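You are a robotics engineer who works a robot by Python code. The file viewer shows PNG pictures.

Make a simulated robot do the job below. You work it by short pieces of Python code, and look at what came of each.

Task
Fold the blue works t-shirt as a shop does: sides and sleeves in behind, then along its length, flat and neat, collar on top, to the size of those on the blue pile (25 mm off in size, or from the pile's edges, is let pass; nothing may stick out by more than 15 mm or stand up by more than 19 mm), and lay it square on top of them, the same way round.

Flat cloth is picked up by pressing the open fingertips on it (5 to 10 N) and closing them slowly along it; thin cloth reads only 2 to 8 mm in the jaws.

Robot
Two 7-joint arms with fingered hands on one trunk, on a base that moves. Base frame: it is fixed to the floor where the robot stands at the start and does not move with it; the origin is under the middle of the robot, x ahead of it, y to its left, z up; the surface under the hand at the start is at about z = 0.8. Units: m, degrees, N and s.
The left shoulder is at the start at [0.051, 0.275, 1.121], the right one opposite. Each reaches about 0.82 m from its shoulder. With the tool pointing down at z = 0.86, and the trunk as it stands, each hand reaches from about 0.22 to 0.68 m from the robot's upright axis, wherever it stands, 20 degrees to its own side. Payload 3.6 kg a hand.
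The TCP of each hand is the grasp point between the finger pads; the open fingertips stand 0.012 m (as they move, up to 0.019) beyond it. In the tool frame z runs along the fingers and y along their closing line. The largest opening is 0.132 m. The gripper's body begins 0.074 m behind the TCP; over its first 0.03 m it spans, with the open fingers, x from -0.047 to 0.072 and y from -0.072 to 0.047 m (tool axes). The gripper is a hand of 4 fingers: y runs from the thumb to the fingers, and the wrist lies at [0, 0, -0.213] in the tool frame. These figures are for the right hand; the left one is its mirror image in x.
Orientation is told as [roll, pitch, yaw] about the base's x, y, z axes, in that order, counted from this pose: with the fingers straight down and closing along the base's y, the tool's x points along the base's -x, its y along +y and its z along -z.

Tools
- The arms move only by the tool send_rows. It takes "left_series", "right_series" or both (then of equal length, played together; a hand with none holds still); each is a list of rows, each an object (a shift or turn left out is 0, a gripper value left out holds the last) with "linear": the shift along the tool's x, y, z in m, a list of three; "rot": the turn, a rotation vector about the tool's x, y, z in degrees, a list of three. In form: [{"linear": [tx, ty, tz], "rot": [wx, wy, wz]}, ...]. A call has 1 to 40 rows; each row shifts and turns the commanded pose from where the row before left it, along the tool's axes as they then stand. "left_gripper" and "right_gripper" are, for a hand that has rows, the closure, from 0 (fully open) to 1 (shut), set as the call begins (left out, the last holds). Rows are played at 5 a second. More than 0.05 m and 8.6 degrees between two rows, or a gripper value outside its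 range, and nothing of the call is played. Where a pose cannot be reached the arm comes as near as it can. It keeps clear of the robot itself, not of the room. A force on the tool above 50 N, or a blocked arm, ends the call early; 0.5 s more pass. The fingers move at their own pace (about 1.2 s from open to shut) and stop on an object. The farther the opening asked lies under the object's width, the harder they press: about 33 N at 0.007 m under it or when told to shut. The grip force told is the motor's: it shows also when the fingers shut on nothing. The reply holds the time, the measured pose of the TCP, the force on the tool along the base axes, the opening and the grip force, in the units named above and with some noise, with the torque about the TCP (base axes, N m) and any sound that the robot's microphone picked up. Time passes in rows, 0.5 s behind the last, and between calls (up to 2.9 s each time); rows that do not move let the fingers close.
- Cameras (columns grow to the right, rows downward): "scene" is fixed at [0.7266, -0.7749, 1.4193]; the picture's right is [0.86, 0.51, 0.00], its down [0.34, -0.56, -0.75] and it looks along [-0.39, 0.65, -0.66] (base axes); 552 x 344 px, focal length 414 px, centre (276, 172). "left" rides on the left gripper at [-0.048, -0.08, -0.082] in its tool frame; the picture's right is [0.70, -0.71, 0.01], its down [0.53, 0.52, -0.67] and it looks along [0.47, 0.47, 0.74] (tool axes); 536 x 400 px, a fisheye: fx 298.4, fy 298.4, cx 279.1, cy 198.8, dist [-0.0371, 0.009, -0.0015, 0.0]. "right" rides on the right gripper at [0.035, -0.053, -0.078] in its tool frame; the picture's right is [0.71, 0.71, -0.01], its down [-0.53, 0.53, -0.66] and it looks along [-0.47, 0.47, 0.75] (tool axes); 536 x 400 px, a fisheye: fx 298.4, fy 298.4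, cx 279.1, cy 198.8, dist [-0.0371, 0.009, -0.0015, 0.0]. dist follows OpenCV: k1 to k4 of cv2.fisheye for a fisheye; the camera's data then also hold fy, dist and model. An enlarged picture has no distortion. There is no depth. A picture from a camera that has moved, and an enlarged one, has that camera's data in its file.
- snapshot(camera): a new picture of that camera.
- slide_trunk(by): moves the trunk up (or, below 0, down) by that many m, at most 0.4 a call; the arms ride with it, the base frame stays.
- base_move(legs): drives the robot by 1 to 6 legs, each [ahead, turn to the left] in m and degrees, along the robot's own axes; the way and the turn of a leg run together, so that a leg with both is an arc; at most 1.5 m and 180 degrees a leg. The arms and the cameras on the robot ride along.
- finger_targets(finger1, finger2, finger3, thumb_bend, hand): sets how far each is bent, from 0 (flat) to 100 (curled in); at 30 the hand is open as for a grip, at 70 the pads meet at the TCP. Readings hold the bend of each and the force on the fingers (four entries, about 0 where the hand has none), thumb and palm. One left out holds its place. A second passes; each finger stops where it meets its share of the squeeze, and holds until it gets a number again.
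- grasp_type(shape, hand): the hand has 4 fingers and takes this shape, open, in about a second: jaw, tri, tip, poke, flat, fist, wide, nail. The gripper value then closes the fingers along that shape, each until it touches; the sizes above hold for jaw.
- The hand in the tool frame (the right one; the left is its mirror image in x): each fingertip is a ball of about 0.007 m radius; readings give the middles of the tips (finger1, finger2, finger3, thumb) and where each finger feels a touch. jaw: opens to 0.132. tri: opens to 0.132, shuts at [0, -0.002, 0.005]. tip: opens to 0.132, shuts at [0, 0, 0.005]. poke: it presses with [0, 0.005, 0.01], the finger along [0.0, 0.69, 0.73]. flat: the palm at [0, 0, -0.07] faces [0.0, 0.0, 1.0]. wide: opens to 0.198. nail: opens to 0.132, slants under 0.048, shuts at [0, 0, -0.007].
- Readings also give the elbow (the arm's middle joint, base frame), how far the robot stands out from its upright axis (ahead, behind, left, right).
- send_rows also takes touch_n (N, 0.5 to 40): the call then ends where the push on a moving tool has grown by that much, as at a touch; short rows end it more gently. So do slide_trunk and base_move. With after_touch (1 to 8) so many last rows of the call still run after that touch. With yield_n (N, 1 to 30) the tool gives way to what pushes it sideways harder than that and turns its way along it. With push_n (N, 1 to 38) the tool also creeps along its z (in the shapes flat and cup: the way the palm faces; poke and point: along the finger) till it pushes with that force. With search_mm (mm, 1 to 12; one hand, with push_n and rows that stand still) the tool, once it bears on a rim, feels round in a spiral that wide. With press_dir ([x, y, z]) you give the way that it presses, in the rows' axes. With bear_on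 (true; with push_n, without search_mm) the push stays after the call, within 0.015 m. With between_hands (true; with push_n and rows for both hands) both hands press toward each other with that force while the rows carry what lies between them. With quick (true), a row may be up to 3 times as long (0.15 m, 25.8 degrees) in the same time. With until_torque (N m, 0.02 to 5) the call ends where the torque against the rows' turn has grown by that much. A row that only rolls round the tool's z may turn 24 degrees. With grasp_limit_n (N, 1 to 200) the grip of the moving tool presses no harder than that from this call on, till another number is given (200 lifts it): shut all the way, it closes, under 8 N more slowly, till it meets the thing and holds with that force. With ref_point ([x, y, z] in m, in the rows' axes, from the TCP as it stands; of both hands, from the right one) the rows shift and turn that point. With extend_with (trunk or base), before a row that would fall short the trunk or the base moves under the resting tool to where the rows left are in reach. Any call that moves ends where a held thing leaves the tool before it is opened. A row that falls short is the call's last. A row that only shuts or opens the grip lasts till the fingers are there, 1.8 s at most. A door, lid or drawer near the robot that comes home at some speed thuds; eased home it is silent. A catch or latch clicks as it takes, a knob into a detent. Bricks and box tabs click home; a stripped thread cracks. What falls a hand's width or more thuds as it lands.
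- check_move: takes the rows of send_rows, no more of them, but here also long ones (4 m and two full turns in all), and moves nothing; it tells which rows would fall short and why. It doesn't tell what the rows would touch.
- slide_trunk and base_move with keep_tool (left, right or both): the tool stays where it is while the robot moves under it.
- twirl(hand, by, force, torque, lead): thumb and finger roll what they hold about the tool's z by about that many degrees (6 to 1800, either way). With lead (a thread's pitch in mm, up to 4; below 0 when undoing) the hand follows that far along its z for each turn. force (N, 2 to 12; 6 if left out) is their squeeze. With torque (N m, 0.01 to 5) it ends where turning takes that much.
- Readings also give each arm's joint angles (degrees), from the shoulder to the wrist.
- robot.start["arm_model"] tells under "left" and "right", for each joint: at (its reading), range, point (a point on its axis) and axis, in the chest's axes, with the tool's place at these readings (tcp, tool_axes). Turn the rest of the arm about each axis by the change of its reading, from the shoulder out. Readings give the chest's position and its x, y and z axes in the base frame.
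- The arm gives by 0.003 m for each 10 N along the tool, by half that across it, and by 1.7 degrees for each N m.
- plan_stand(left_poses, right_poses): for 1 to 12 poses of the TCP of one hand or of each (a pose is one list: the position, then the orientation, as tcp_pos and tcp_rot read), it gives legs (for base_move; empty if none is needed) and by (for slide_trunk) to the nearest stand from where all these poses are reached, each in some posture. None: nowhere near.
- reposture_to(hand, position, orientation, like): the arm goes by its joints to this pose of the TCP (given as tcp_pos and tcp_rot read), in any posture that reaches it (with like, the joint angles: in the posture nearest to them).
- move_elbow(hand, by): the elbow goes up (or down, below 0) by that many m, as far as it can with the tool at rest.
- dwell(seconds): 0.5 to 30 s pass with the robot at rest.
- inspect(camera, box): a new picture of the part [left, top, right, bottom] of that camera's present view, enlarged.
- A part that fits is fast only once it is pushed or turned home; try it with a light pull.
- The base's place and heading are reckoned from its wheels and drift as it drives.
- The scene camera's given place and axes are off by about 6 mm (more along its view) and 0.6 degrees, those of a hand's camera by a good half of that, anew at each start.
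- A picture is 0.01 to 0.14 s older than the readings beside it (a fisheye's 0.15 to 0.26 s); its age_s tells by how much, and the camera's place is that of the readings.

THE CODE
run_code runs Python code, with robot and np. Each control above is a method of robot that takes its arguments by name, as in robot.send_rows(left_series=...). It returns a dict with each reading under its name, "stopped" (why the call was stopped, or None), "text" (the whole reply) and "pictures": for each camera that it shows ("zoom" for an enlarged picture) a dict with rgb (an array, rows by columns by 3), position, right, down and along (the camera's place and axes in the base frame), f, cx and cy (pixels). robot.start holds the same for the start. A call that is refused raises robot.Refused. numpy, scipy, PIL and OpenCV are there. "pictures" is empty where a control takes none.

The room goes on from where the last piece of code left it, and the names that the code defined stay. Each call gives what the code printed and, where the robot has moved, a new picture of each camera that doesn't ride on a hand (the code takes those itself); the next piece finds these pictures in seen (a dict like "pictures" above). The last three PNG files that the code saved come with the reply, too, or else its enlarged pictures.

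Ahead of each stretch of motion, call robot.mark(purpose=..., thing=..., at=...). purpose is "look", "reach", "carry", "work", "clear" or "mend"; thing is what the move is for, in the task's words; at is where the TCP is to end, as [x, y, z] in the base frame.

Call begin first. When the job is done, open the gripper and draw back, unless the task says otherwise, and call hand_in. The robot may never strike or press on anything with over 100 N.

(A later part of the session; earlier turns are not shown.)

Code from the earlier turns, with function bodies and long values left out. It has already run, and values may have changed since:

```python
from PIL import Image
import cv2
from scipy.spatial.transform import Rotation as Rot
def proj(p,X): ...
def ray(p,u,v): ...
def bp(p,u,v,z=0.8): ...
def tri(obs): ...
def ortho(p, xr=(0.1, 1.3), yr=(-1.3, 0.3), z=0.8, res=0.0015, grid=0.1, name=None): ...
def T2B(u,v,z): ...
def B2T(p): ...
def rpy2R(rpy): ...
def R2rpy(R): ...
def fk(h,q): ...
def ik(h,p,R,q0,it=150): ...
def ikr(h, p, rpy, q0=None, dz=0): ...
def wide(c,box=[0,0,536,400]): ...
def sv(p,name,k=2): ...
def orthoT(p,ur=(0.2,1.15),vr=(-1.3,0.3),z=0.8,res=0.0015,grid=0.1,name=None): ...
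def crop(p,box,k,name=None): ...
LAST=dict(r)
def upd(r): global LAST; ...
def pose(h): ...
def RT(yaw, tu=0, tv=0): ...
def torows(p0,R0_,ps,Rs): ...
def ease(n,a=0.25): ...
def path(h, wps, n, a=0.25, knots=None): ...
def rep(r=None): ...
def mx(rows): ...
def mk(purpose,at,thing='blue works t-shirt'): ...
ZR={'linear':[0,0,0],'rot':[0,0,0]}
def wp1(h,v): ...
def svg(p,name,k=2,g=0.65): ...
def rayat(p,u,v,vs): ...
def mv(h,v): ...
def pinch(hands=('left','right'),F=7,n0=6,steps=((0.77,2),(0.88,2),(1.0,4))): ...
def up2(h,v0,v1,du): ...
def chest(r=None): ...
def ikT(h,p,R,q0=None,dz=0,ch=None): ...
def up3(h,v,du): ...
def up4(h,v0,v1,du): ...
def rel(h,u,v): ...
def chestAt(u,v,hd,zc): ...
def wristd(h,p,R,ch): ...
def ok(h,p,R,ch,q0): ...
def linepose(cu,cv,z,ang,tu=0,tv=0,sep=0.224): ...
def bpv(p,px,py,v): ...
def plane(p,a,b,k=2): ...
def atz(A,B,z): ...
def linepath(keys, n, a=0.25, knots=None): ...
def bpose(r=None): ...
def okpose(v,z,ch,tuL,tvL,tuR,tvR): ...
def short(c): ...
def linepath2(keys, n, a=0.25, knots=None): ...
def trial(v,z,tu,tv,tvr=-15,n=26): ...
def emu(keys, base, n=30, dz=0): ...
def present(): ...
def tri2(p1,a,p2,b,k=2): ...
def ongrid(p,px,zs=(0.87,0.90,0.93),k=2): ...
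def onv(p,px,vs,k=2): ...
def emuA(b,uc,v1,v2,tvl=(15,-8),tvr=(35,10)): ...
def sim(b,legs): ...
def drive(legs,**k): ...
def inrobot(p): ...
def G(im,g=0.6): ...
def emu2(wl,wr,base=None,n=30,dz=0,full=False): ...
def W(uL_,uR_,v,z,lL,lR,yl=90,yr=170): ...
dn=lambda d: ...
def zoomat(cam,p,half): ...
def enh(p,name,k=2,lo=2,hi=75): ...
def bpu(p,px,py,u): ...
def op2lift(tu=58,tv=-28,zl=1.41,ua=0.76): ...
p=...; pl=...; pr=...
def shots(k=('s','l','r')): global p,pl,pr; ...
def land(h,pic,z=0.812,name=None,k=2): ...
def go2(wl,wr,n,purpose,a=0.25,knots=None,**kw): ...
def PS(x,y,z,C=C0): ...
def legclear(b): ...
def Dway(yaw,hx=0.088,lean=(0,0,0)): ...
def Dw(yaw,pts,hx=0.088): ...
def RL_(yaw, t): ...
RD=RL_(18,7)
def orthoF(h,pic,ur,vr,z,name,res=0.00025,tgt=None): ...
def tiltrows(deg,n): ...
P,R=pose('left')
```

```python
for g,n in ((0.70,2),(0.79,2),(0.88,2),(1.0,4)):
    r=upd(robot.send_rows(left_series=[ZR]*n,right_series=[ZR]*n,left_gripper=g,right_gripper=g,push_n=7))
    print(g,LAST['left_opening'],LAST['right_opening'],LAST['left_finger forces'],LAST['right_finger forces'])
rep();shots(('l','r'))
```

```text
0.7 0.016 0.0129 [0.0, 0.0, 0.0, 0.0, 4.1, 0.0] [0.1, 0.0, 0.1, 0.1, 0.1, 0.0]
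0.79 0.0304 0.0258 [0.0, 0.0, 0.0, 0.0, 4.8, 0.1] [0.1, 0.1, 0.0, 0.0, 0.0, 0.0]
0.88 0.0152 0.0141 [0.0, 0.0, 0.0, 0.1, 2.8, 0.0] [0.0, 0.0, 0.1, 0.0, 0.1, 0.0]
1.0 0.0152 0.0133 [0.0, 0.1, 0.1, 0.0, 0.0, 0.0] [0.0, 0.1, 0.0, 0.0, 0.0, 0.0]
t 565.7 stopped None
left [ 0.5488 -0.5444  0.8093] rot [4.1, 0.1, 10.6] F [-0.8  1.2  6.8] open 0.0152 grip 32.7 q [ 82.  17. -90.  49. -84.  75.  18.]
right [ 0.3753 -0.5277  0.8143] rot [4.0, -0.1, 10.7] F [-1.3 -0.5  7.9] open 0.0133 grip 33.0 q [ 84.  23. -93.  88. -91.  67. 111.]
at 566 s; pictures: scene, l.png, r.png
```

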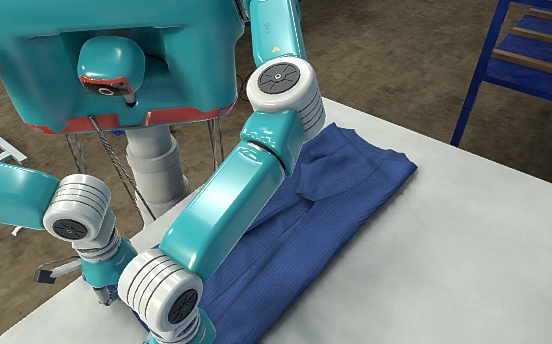

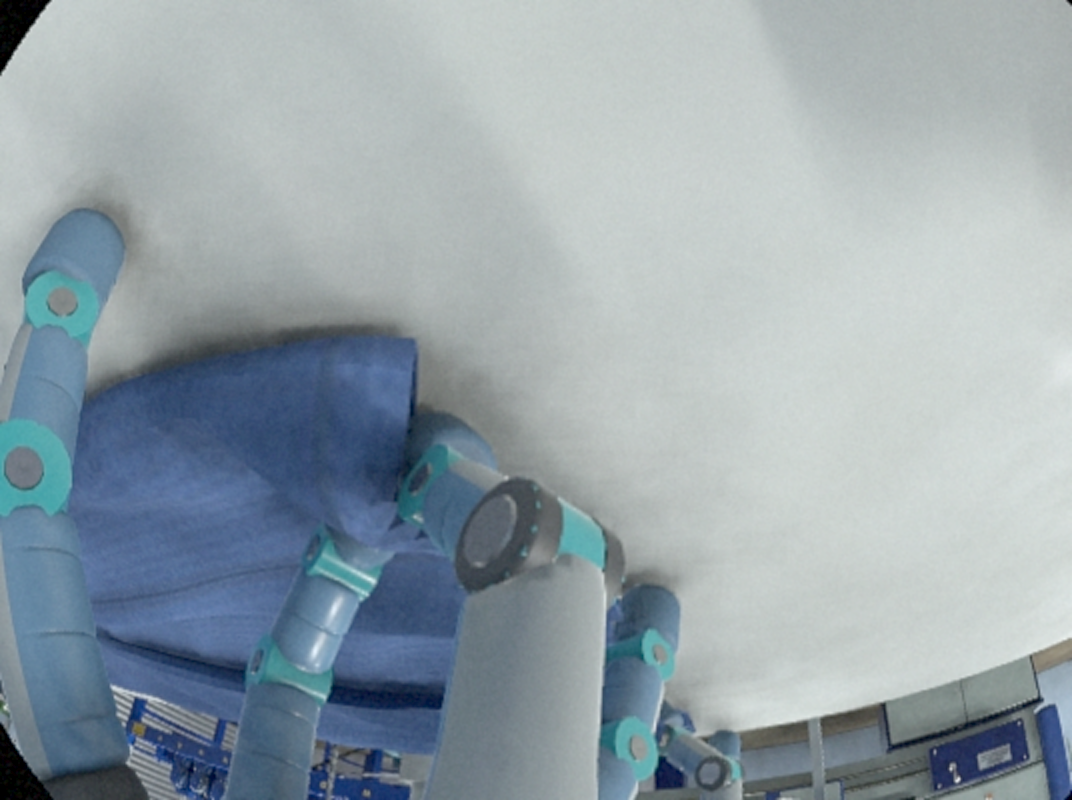

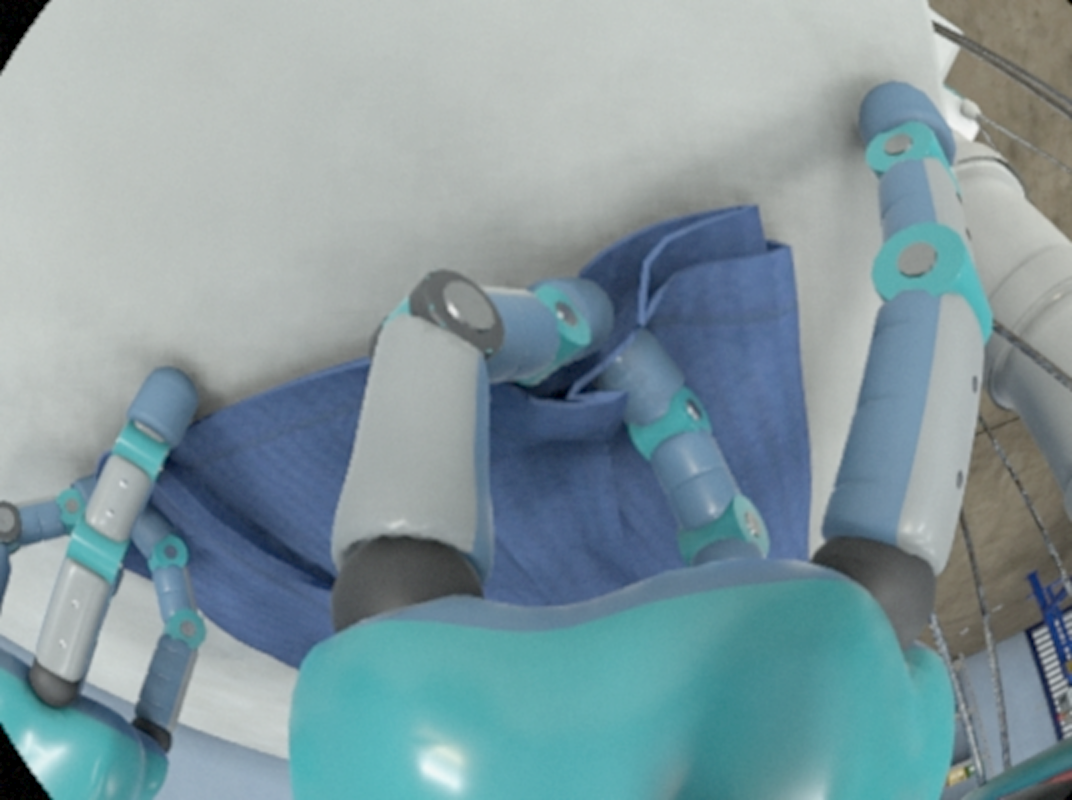

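```python
RD4=RL_(18,4)
if go2([((0.549,-0.546,0.85),RD4)],[((0.375,-0.53,0.855),RD4)],5,'work'):
    shots(('l','r','s'))
```

```text
5 [(0.011, 0.1), (0.011, 0.0)] OK
t 567.4 stopped None
left [ 0.5501 -0.5458  0.8475] rot [4.2, 0.1, 10.6] F [-0.2  0.1 -0.1] open 0.0148 grip 33.2 q [ 86.  20. -89.  53. -82.  78.  20.]
right [ 0.3747 -0.5296  0.8516] rot [4.1, 0.1, 10.6] F [ 0.  -0.3 -0.1] open 0.0133 grip 33.0 q [ 87.  26. -91.  92. -88.  70. 111.]
at 567 s; pictures: scene, s.png, l.png, r.png
```

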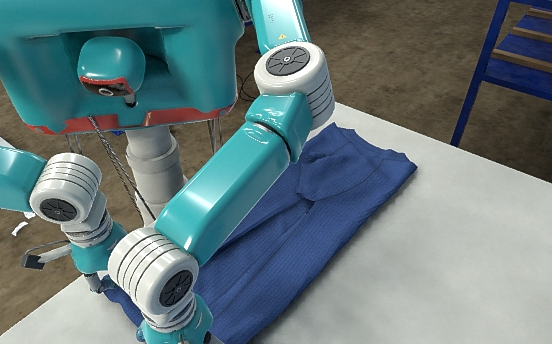

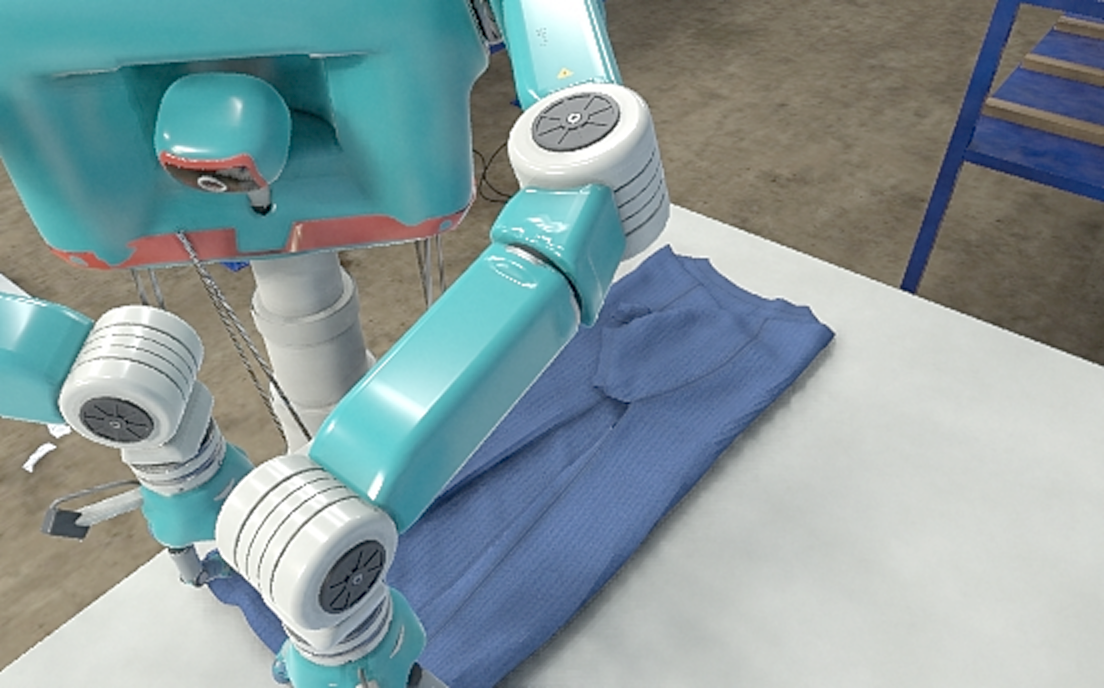

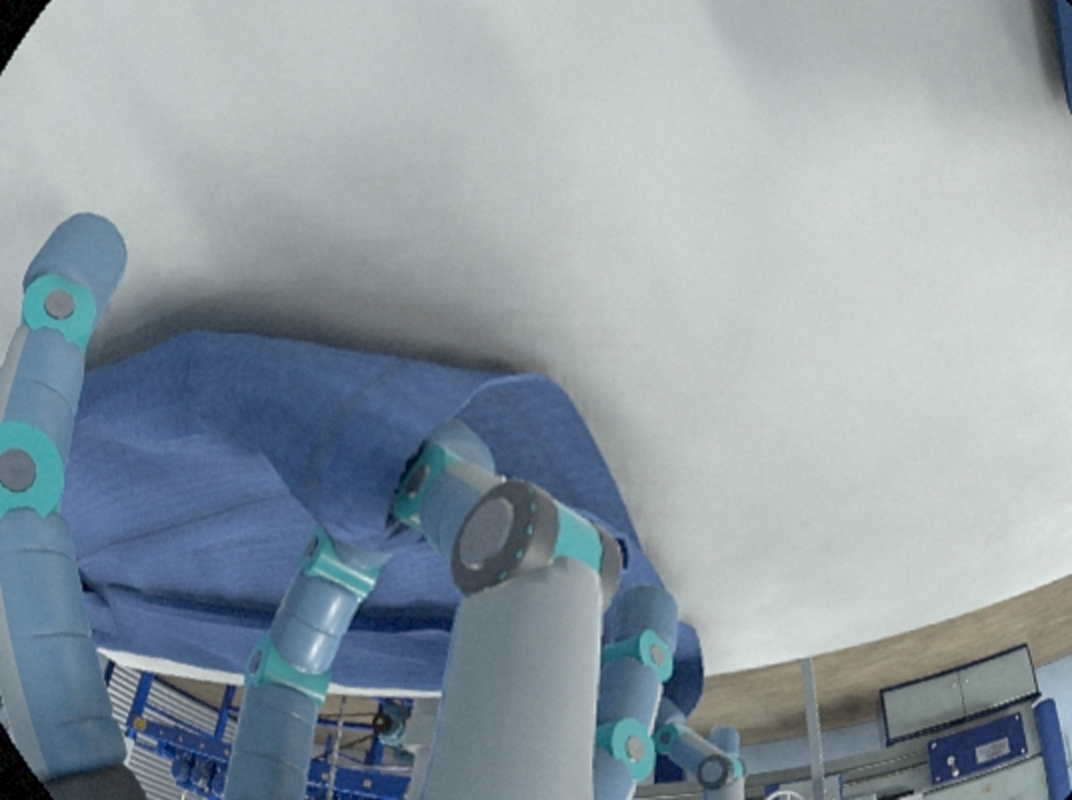

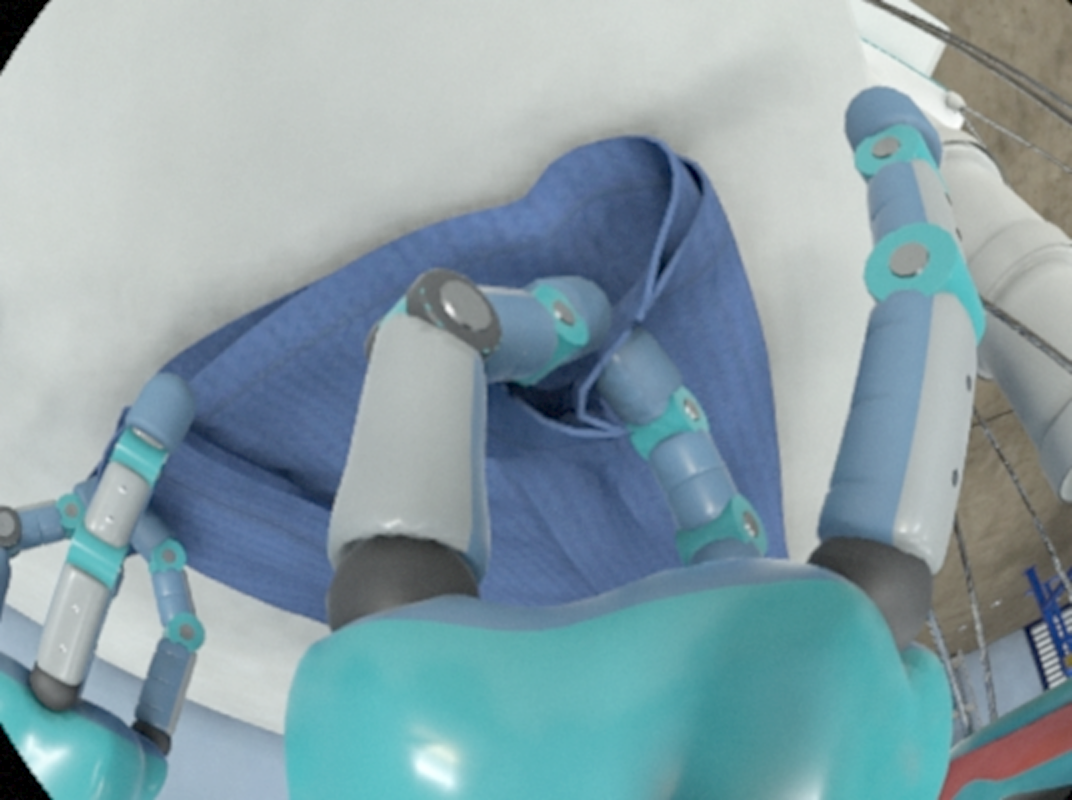

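```python
if go2([((0.548,-0.550,0.824),RD4)],[((0.376,-0.535,0.828),RD4)],5,'mend'):
    r=upd(robot.send_rows(left_series=[ZR]*2,right_series=[ZR]*2,left_gripper=0.68,right_gripper=0.68))
    wl=[((0.552,-0.553,0.862),RT(26,0,2)),((0.578,-0.538,0.875),RT(86))]
    wr=[((0.373,-0.538,0.865),RT(26,0,2)),((0.338,-0.52,0.875),RT(86))]
    if go2(wl,wr,11,'mend',knots=[0,.3,1]):
        shots(('s',))
        orthoF('left',pl,(0.46,0.66),(-0.62,-0.40),0.808,'o2.png')
        orthoF('right',pr,(0.27,0.47),(-0.62,-0.40),0.812,'o3.png')
```

```text
5 [(0.006, 0.1), (0.006, 0.1)] OK
t 568.7 stopped None
left [ 0.5477 -0.5501  0.8235] rot [3.8, 0.1, 11.0] F [ 0.   0.6 -0.1] open 0.0148 grip 33.1 q [ 84.  17. -90.  50. -83.  76.  19.]
right [ 0.3766 -0.5355  0.8283] rot [4.1, 0.1, 10.7] F [ 0.1 -0.2  0.2] open 0.0133 grip 33.3 q [ 85.  24. -92.  89. -90.  69. 110.]
14 [(0.013, 8.1), (0.012, 8.1)] OK
t 573.5 stopped None
left [ 0.5777 -0.5381  0.875 ] rot [0.3, 0.3, 78.4] F [-0.3 -0.1  0.3] open 0.0422 grip 0.1 q [ 88.  27. -90.  61. -82.  74.  88.]
right [ 0.3371 -0.5195  0.8747] rot [0.1, 0.6, 79.0] F [ 0.3 -0.4  0. ] open 0.0426 grip 0.0 q [ 90.  30. -91. 105. -93.  72.  55.]
at 574 s; pictures: scene, s.png, o2.png, o3.png
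```

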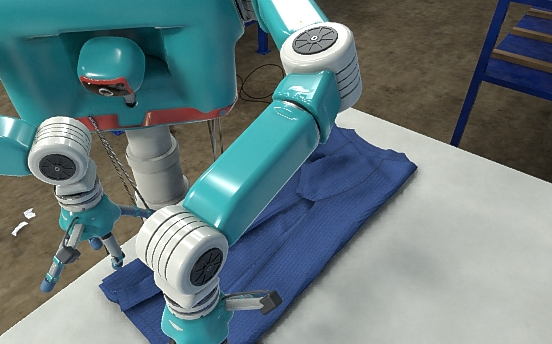

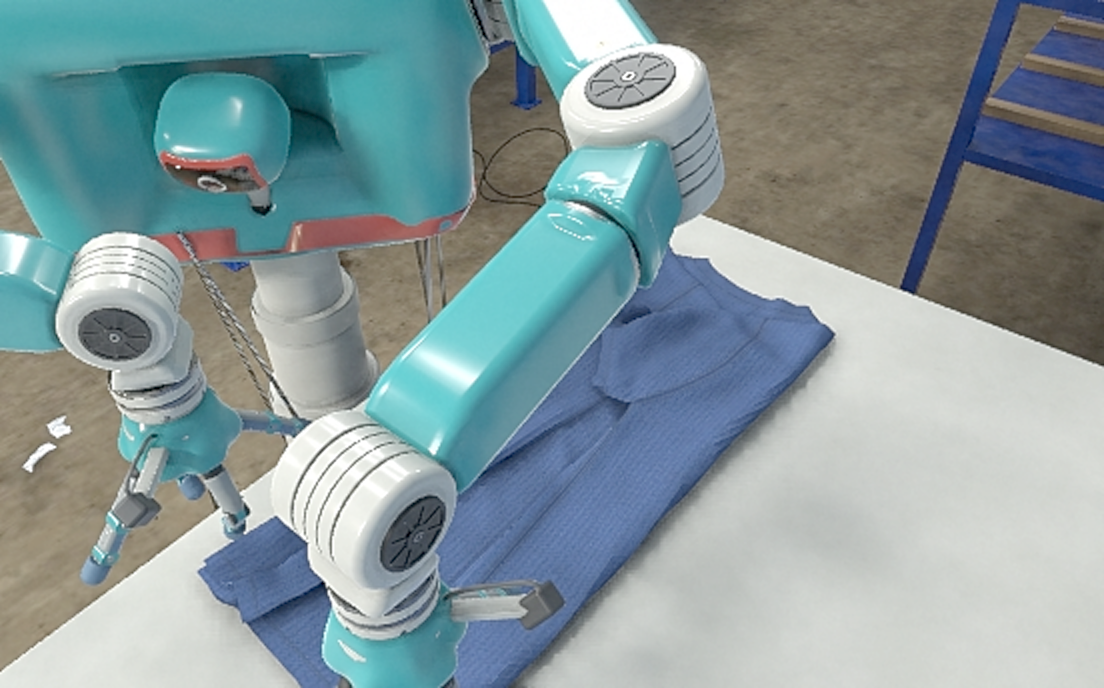

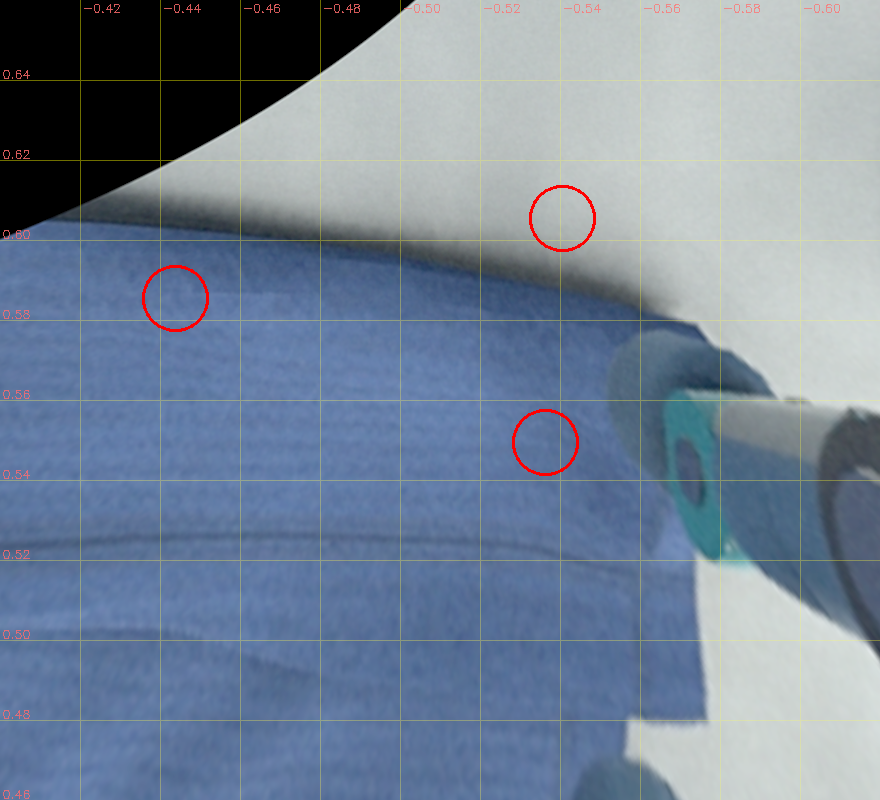

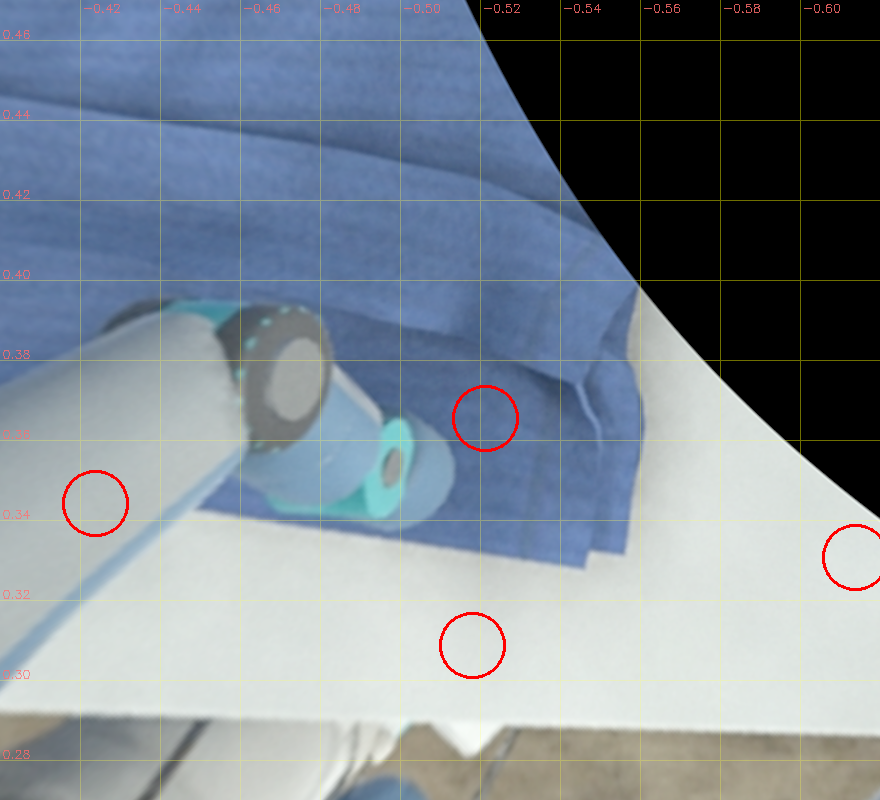

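```python
if go2([((0.575,-0.537,0.826),RT(86,-4))],[((0.343,-0.522,0.83),RT(86,4))],6,'mend'):
    r=upd(robot.send_rows(left_series=[ZR]*8,right_series=[ZR]*8,push_n=8));rep()
    print(LAST['left_finger forces'],LAST['right_finger forces'])
    for g,n in ((0.77,2),(0.88,2),(1.0,4)):
        r=upd(robot.send_rows(left_series=[ZR]*n,right_series=[ZR]*n,left_gripper=g,right_gripper=g,push_n=8))
        print(g,LAST['left_opening'],LAST['right_opening'],LAST['left_finger forces'],LAST['right_finger forces'])
    rep();shots(('l','r'))
```

```text
6 [(0.011, 0.8), (0.01, 0.9)] OK
t 575.2 stopped None
left [ 0.5757 -0.5372  0.8256] rot [3.7, 0.2, 79.0] F [-0.3  0.1  0.2] open 0.0422 grip 0.0 q [ 83.  23. -90.  53. -81.  72.  83.]
right [ 0.3436 -0.5224  0.8295] rot [-3.8, -0.4, 79.0] F [ 0.2 -0.4  0.2] open 0.0426 grip 0.0 q [  86.   29.  -95.  104. -101.   66.   56.]
t 577.0 stopped None
left [ 0.575  -0.5372  0.8127] rot [3.5, 0.3, 79.0] F [0.3 1.7 9.2] open 0.0429 grip 0.0 q [ 81.  22. -90.  51. -81.  71.  82.]
right [ 0.3446 -0.5214  0.816 ] rot [-3.9, -0.4, 79.0] F [-0.9 -1.   7.2] open 0.0437 grip 0.0 q [  85.   28.  -96.  102. -102.   65.   56.]
[0.0, 0.1, 0.1, 0.0, 4.1, 0.1] [0.0, 4.0, 0.0, 0.0, 0.0, 0.0]
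0.77 0.0133 0.0163 [0.1, 0.0, 0.0, 0.0, 5.3, 0.0] [0.0, 0.9, 0.0, 0.0, 0.0, 0.0]
0.88 0.0167 0.0163 [0.0, 0.1, 0.0, 0.0, 4.3, 0.1] [0.0, 1.7, 0.0, 0.0, 0.1, 0.1]
1.0 0.0019 0.0011 [0.0, 0.1, 0.0, 0.1, 0.1, 0.1] [0.0, 1.8, 0.0, 0.0, 0.0, 0.0]
t 582.0 stopped None
left [ 0.5736 -0.5375  0.8126] rot [3.7, 0.4, 79.0] F [-1.  -0.   7.3] open 0.0019 grip 32.7 q [ 81.  22. -90.  52. -81.  71.  83.]
right [ 0.3448 -0.5213  0.8167] rot [-4.1, -0.5, 79.0] F [-0.3 -0.   8.7] open 0.0011 grip 33.5 q [  85.   28.  -96.  103. -102.   65.   56.]
at 583 s; pictures: scene, l.png, r.png
```

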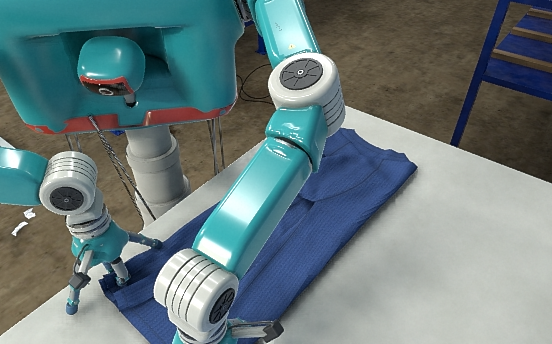

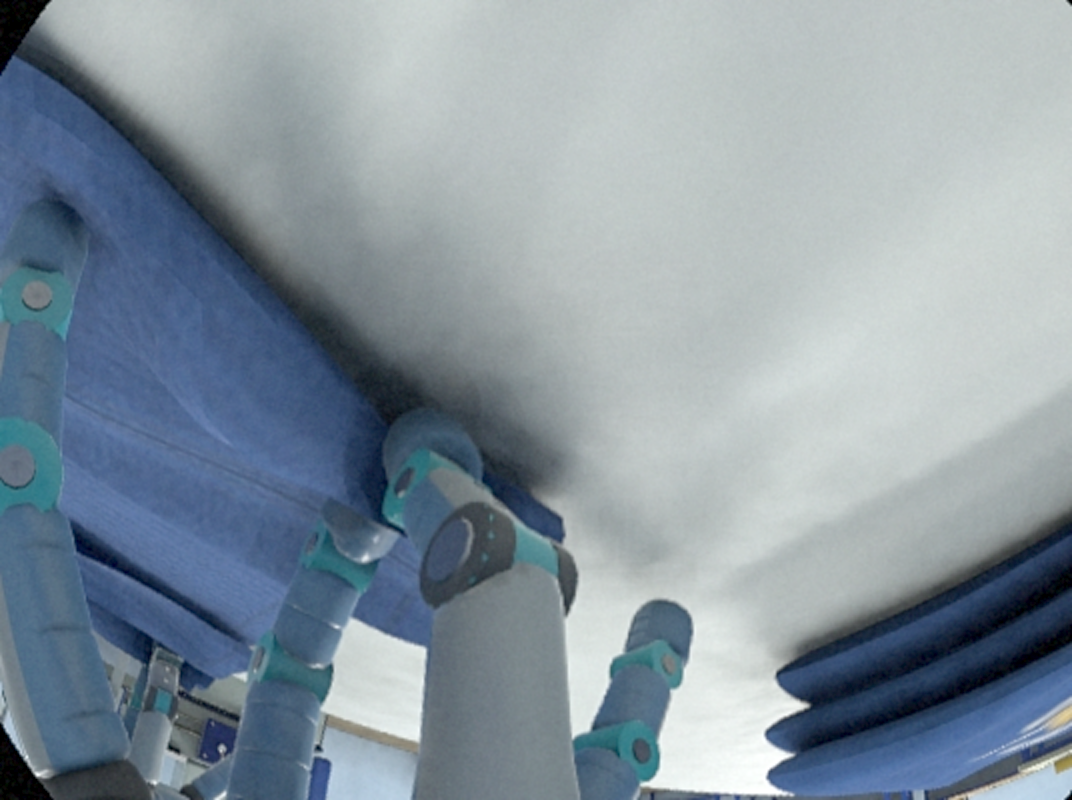

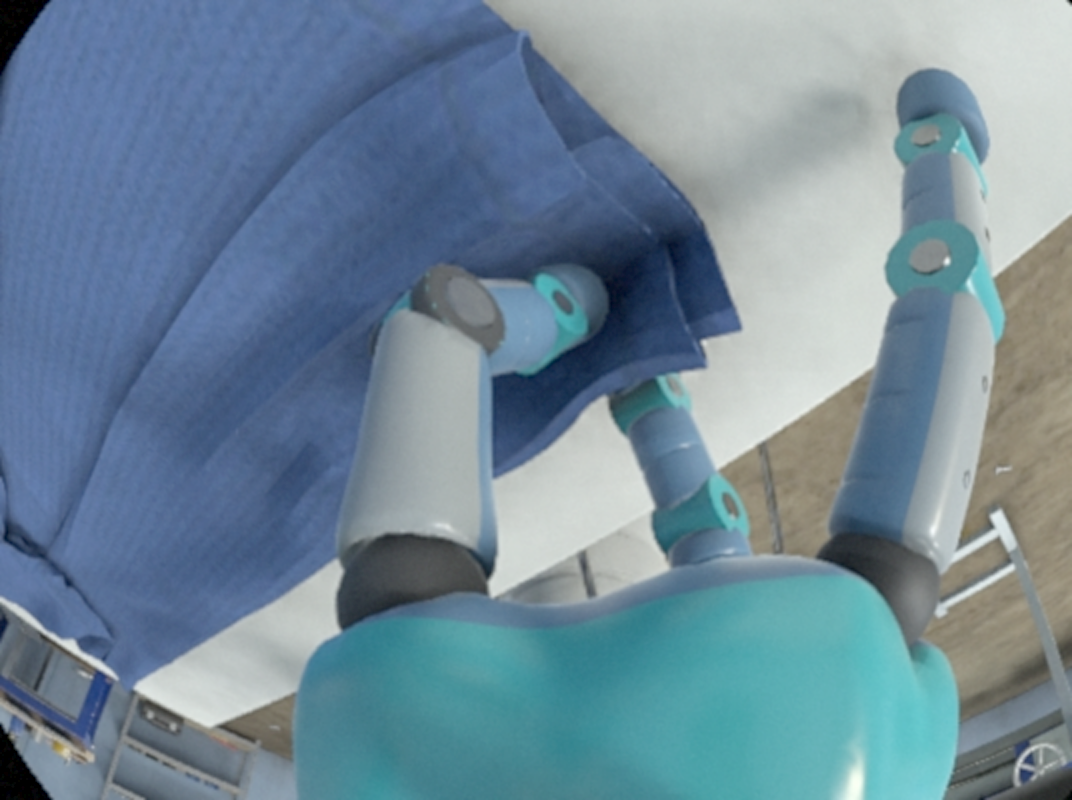

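```python
CD=np.array([0.459,-0.5295]);HX=0.1155
def DW(pts,hx=HX,C=None):
    C=CD if C is None else C
    return [[(PS(sg*hx,y,z+(0.004 if sg<0 else 0),C),RT(86,tu-sg*3,tv)) for y,z,tu,tv in pts] for sg in (1,-1)]
wl,wr=DW([(-0.003,0.87,0,-8),(-0.012,0.97,2,-24),(-0.02,1.07,5,-36)])
if go2(wl,wr,14,'work',knots=[0,.25,.62,1]):
    shots()
```

```text
14 [(0.026, 4.1), (0.026, 4.1)] OK
t 585.8 stopped None
left [ 0.5721 -0.5573  1.0662] rot [-5.6, 35.5, 76.3] F [0.  0.4 0. ] open 0.0019 grip 32.8 q [ 94.  52. -78.  95. -91.  55. 104.]
right [ 0.3415 -0.5412  1.0709] rot [-12.9, 34.7, 71.9] F [ 0.4 -0.1 -0.4] open 0.0019 grip 33.3 q [119.  27. -88. 112. -89.  98.  69.]
at 586 s; pictures: scene, s.png, l.png, r.png
```

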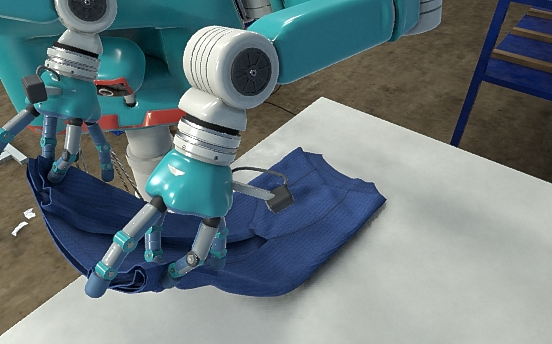

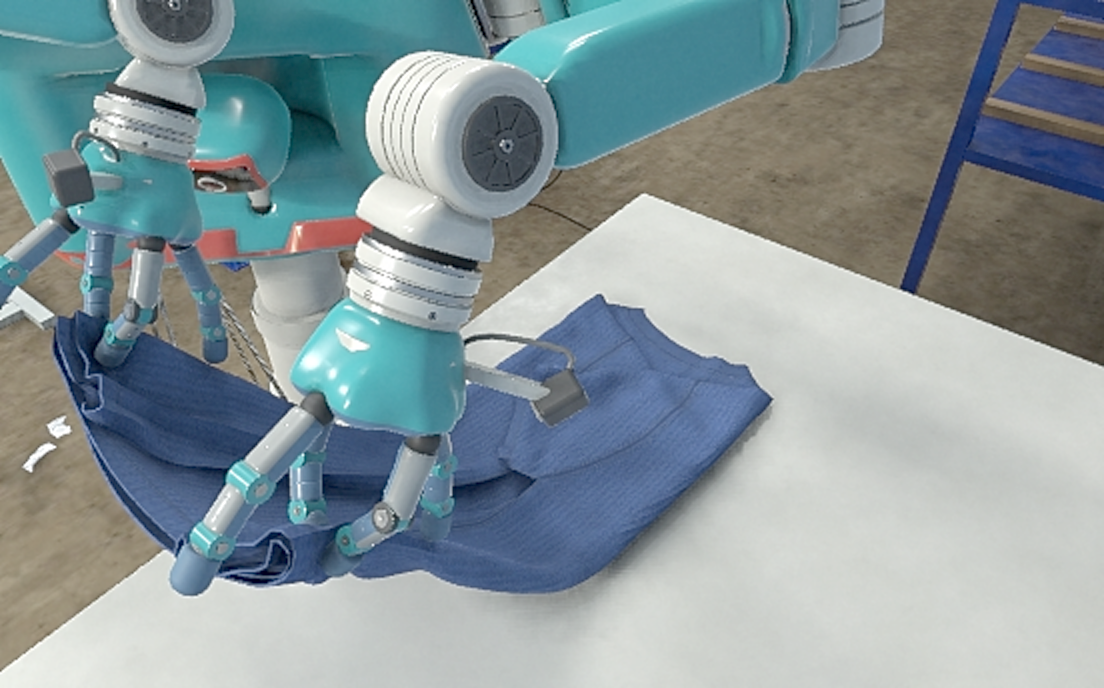

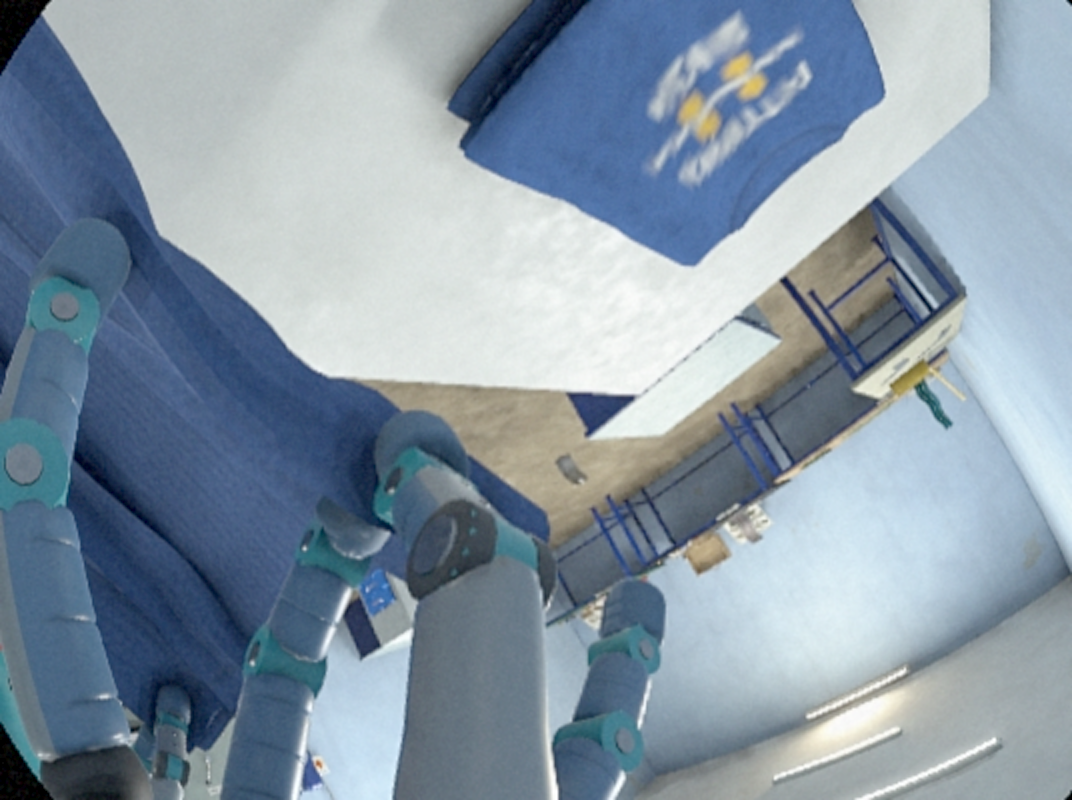

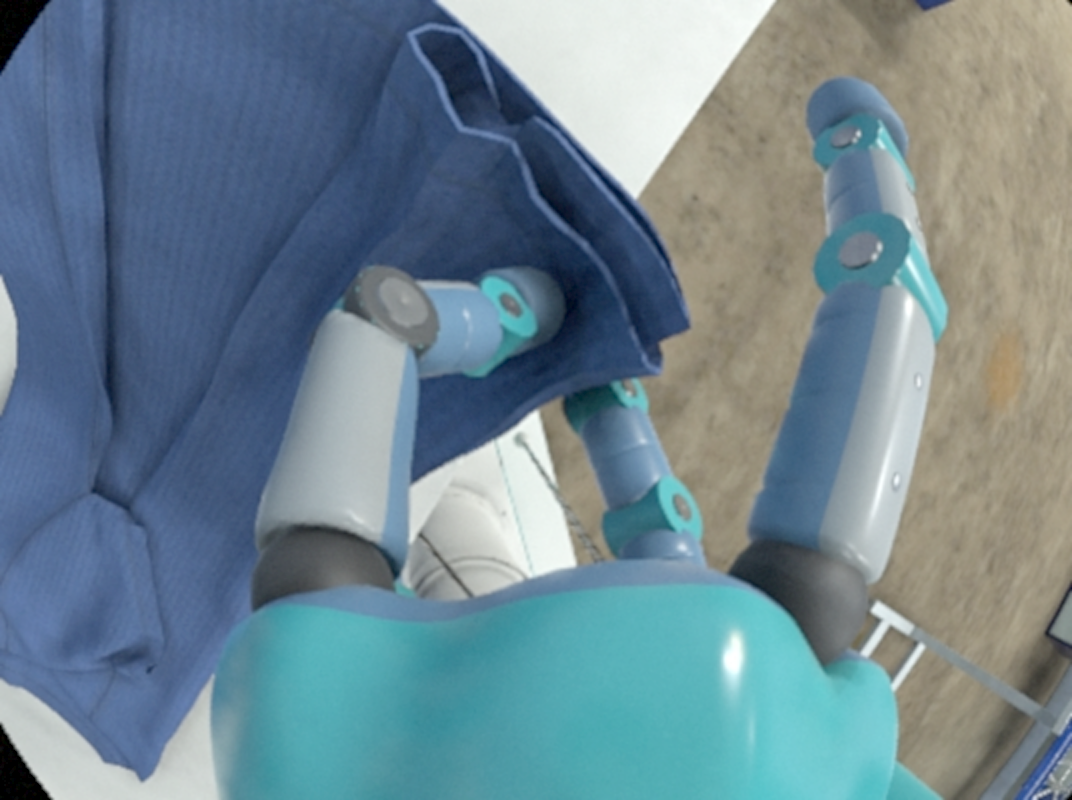

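```python
for nm,(x,y) in dict(nsh=(600,294),c1=(643,308),c2=(747,366),fsh=(773,400),bend=(570,590)).items():
    print(nm,B2T(bp(p,x/2,y/2,0.806)).round(3))
z1=wide('scene',[10,140,210,320]);svg(z1,'a.png',k=2,g=0.55)
for (x,y) in [(55,345),(75,400),(105,485),(135,535),(175,572),(280,585)]:
    print((x,y),[bpv(p,x/2,y/2,v) for v in (-0.555,-0.58)])
z2=wide('left',[0,200,200,400]);svg(z2,'b.png',k=2,g=0.5)
```

```text
nsh [ 0.374 -0.016  0.806]
c1 [ 0.43  -0.007  0.806]
c2 [ 0.576 -0.022  0.806]
fsh [ 0.622 -0.052  0.806]
bend [ 0.591 -0.363  0.806]
(55, 345) [array([ 0.301, -0.555,  1.056]), array([ 0.407, -0.58 ,  1.13 ])]
(75, 400) [array([ 0.28 , -0.555,  0.991]), array([ 0.389, -0.58 ,  1.078])]
(105, 485) [array([ 0.233, -0.555,  0.859]), array([ 0.352, -0.58 ,  0.973])]
(135, 535) [array([ 0.241, -0.555,  0.794]), array([ 0.358, -0.58 ,  0.921])]
(175, 572) [array([ 0.304, -0.555,  0.794]), array([ 0.408, -0.58 ,  0.921])]
(280, 585) [array([ 0.508, -0.555,  0.97 ]), array([ 0.571, -0.58 ,  1.062])]
at 586 s; pictures: a.png, b.png
```

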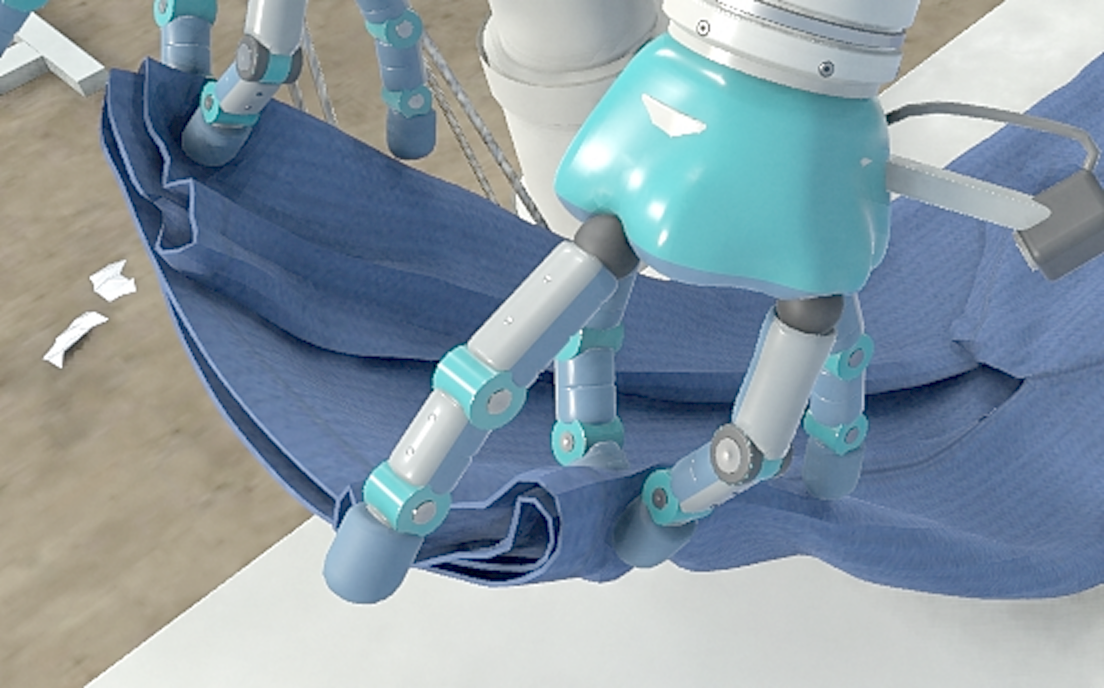

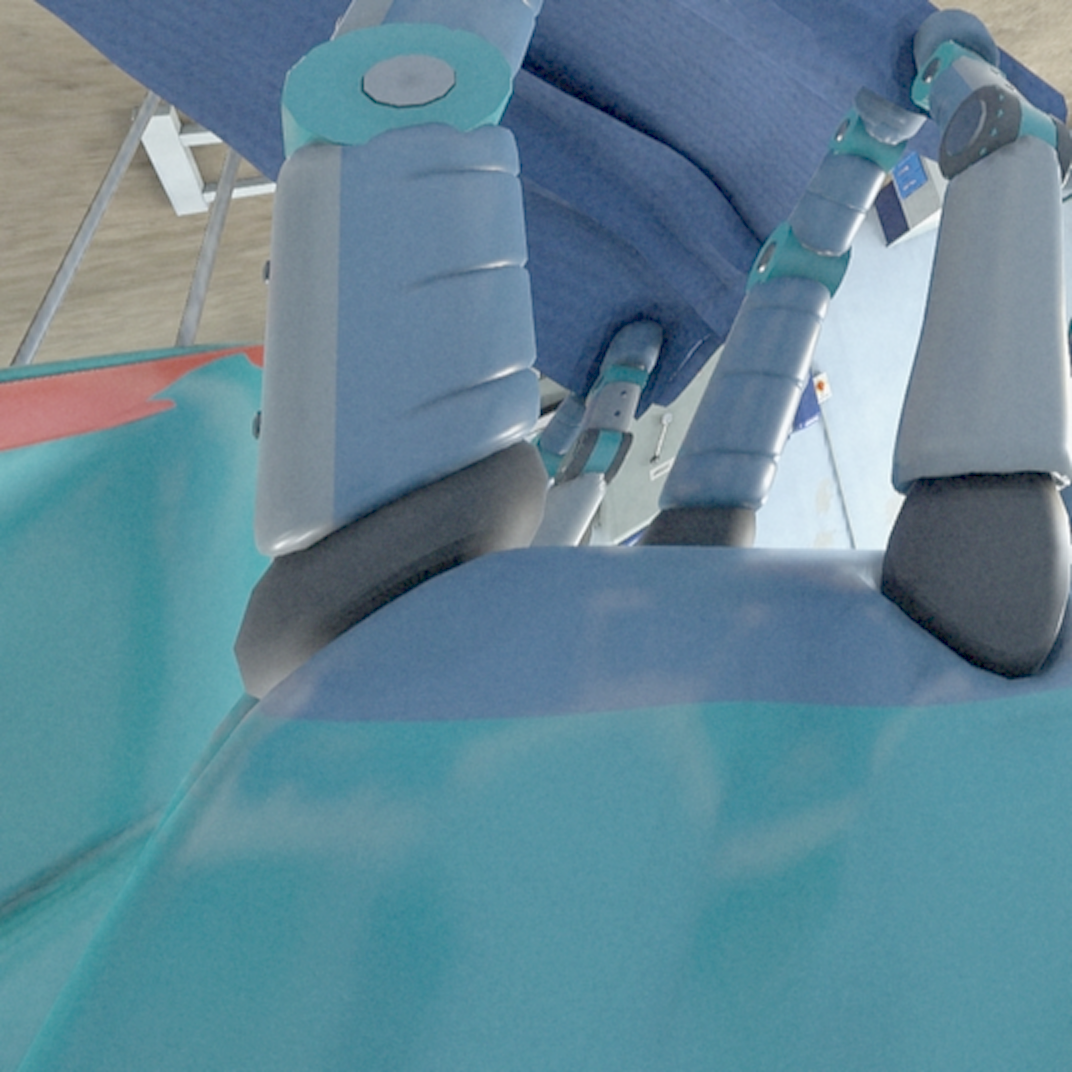

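```python
wl,wr=DW([(-0.09,1.07,5,-38),(-0.15,1.07,5,-40),(-0.08,1.095,5,-40),(0.02,1.10,5,-38),(0.10,1.065,5,-32)])
if go2(wl,wr,24,'work',a=0.12,knots=[0,.17,.36,.58,.8,1]):
    shots()
```

```text
24 [(0.023, 1.4), (0.023, 1.4)] OK
t 591.9 stopped None
left [ 0.5815 -0.4379  1.0644] rot [-4.7, 31.7, 76.8] F [-0.5  0.   0.2] open 0.0019 grip 33.2 q [ 91.  72. -76. 114. -87.  57. 103.]
right [ 0.3496 -0.4214  1.068 ] rot [-11.3, 31.2, 73.4] F [ 0.1 -0.4 -0.2] open 0.0019 grip 32.9 q [139.  11. -94. 102. -69.  83.  72.]
at 592 s; pictures: scene, s.png, l.png, r.png
```

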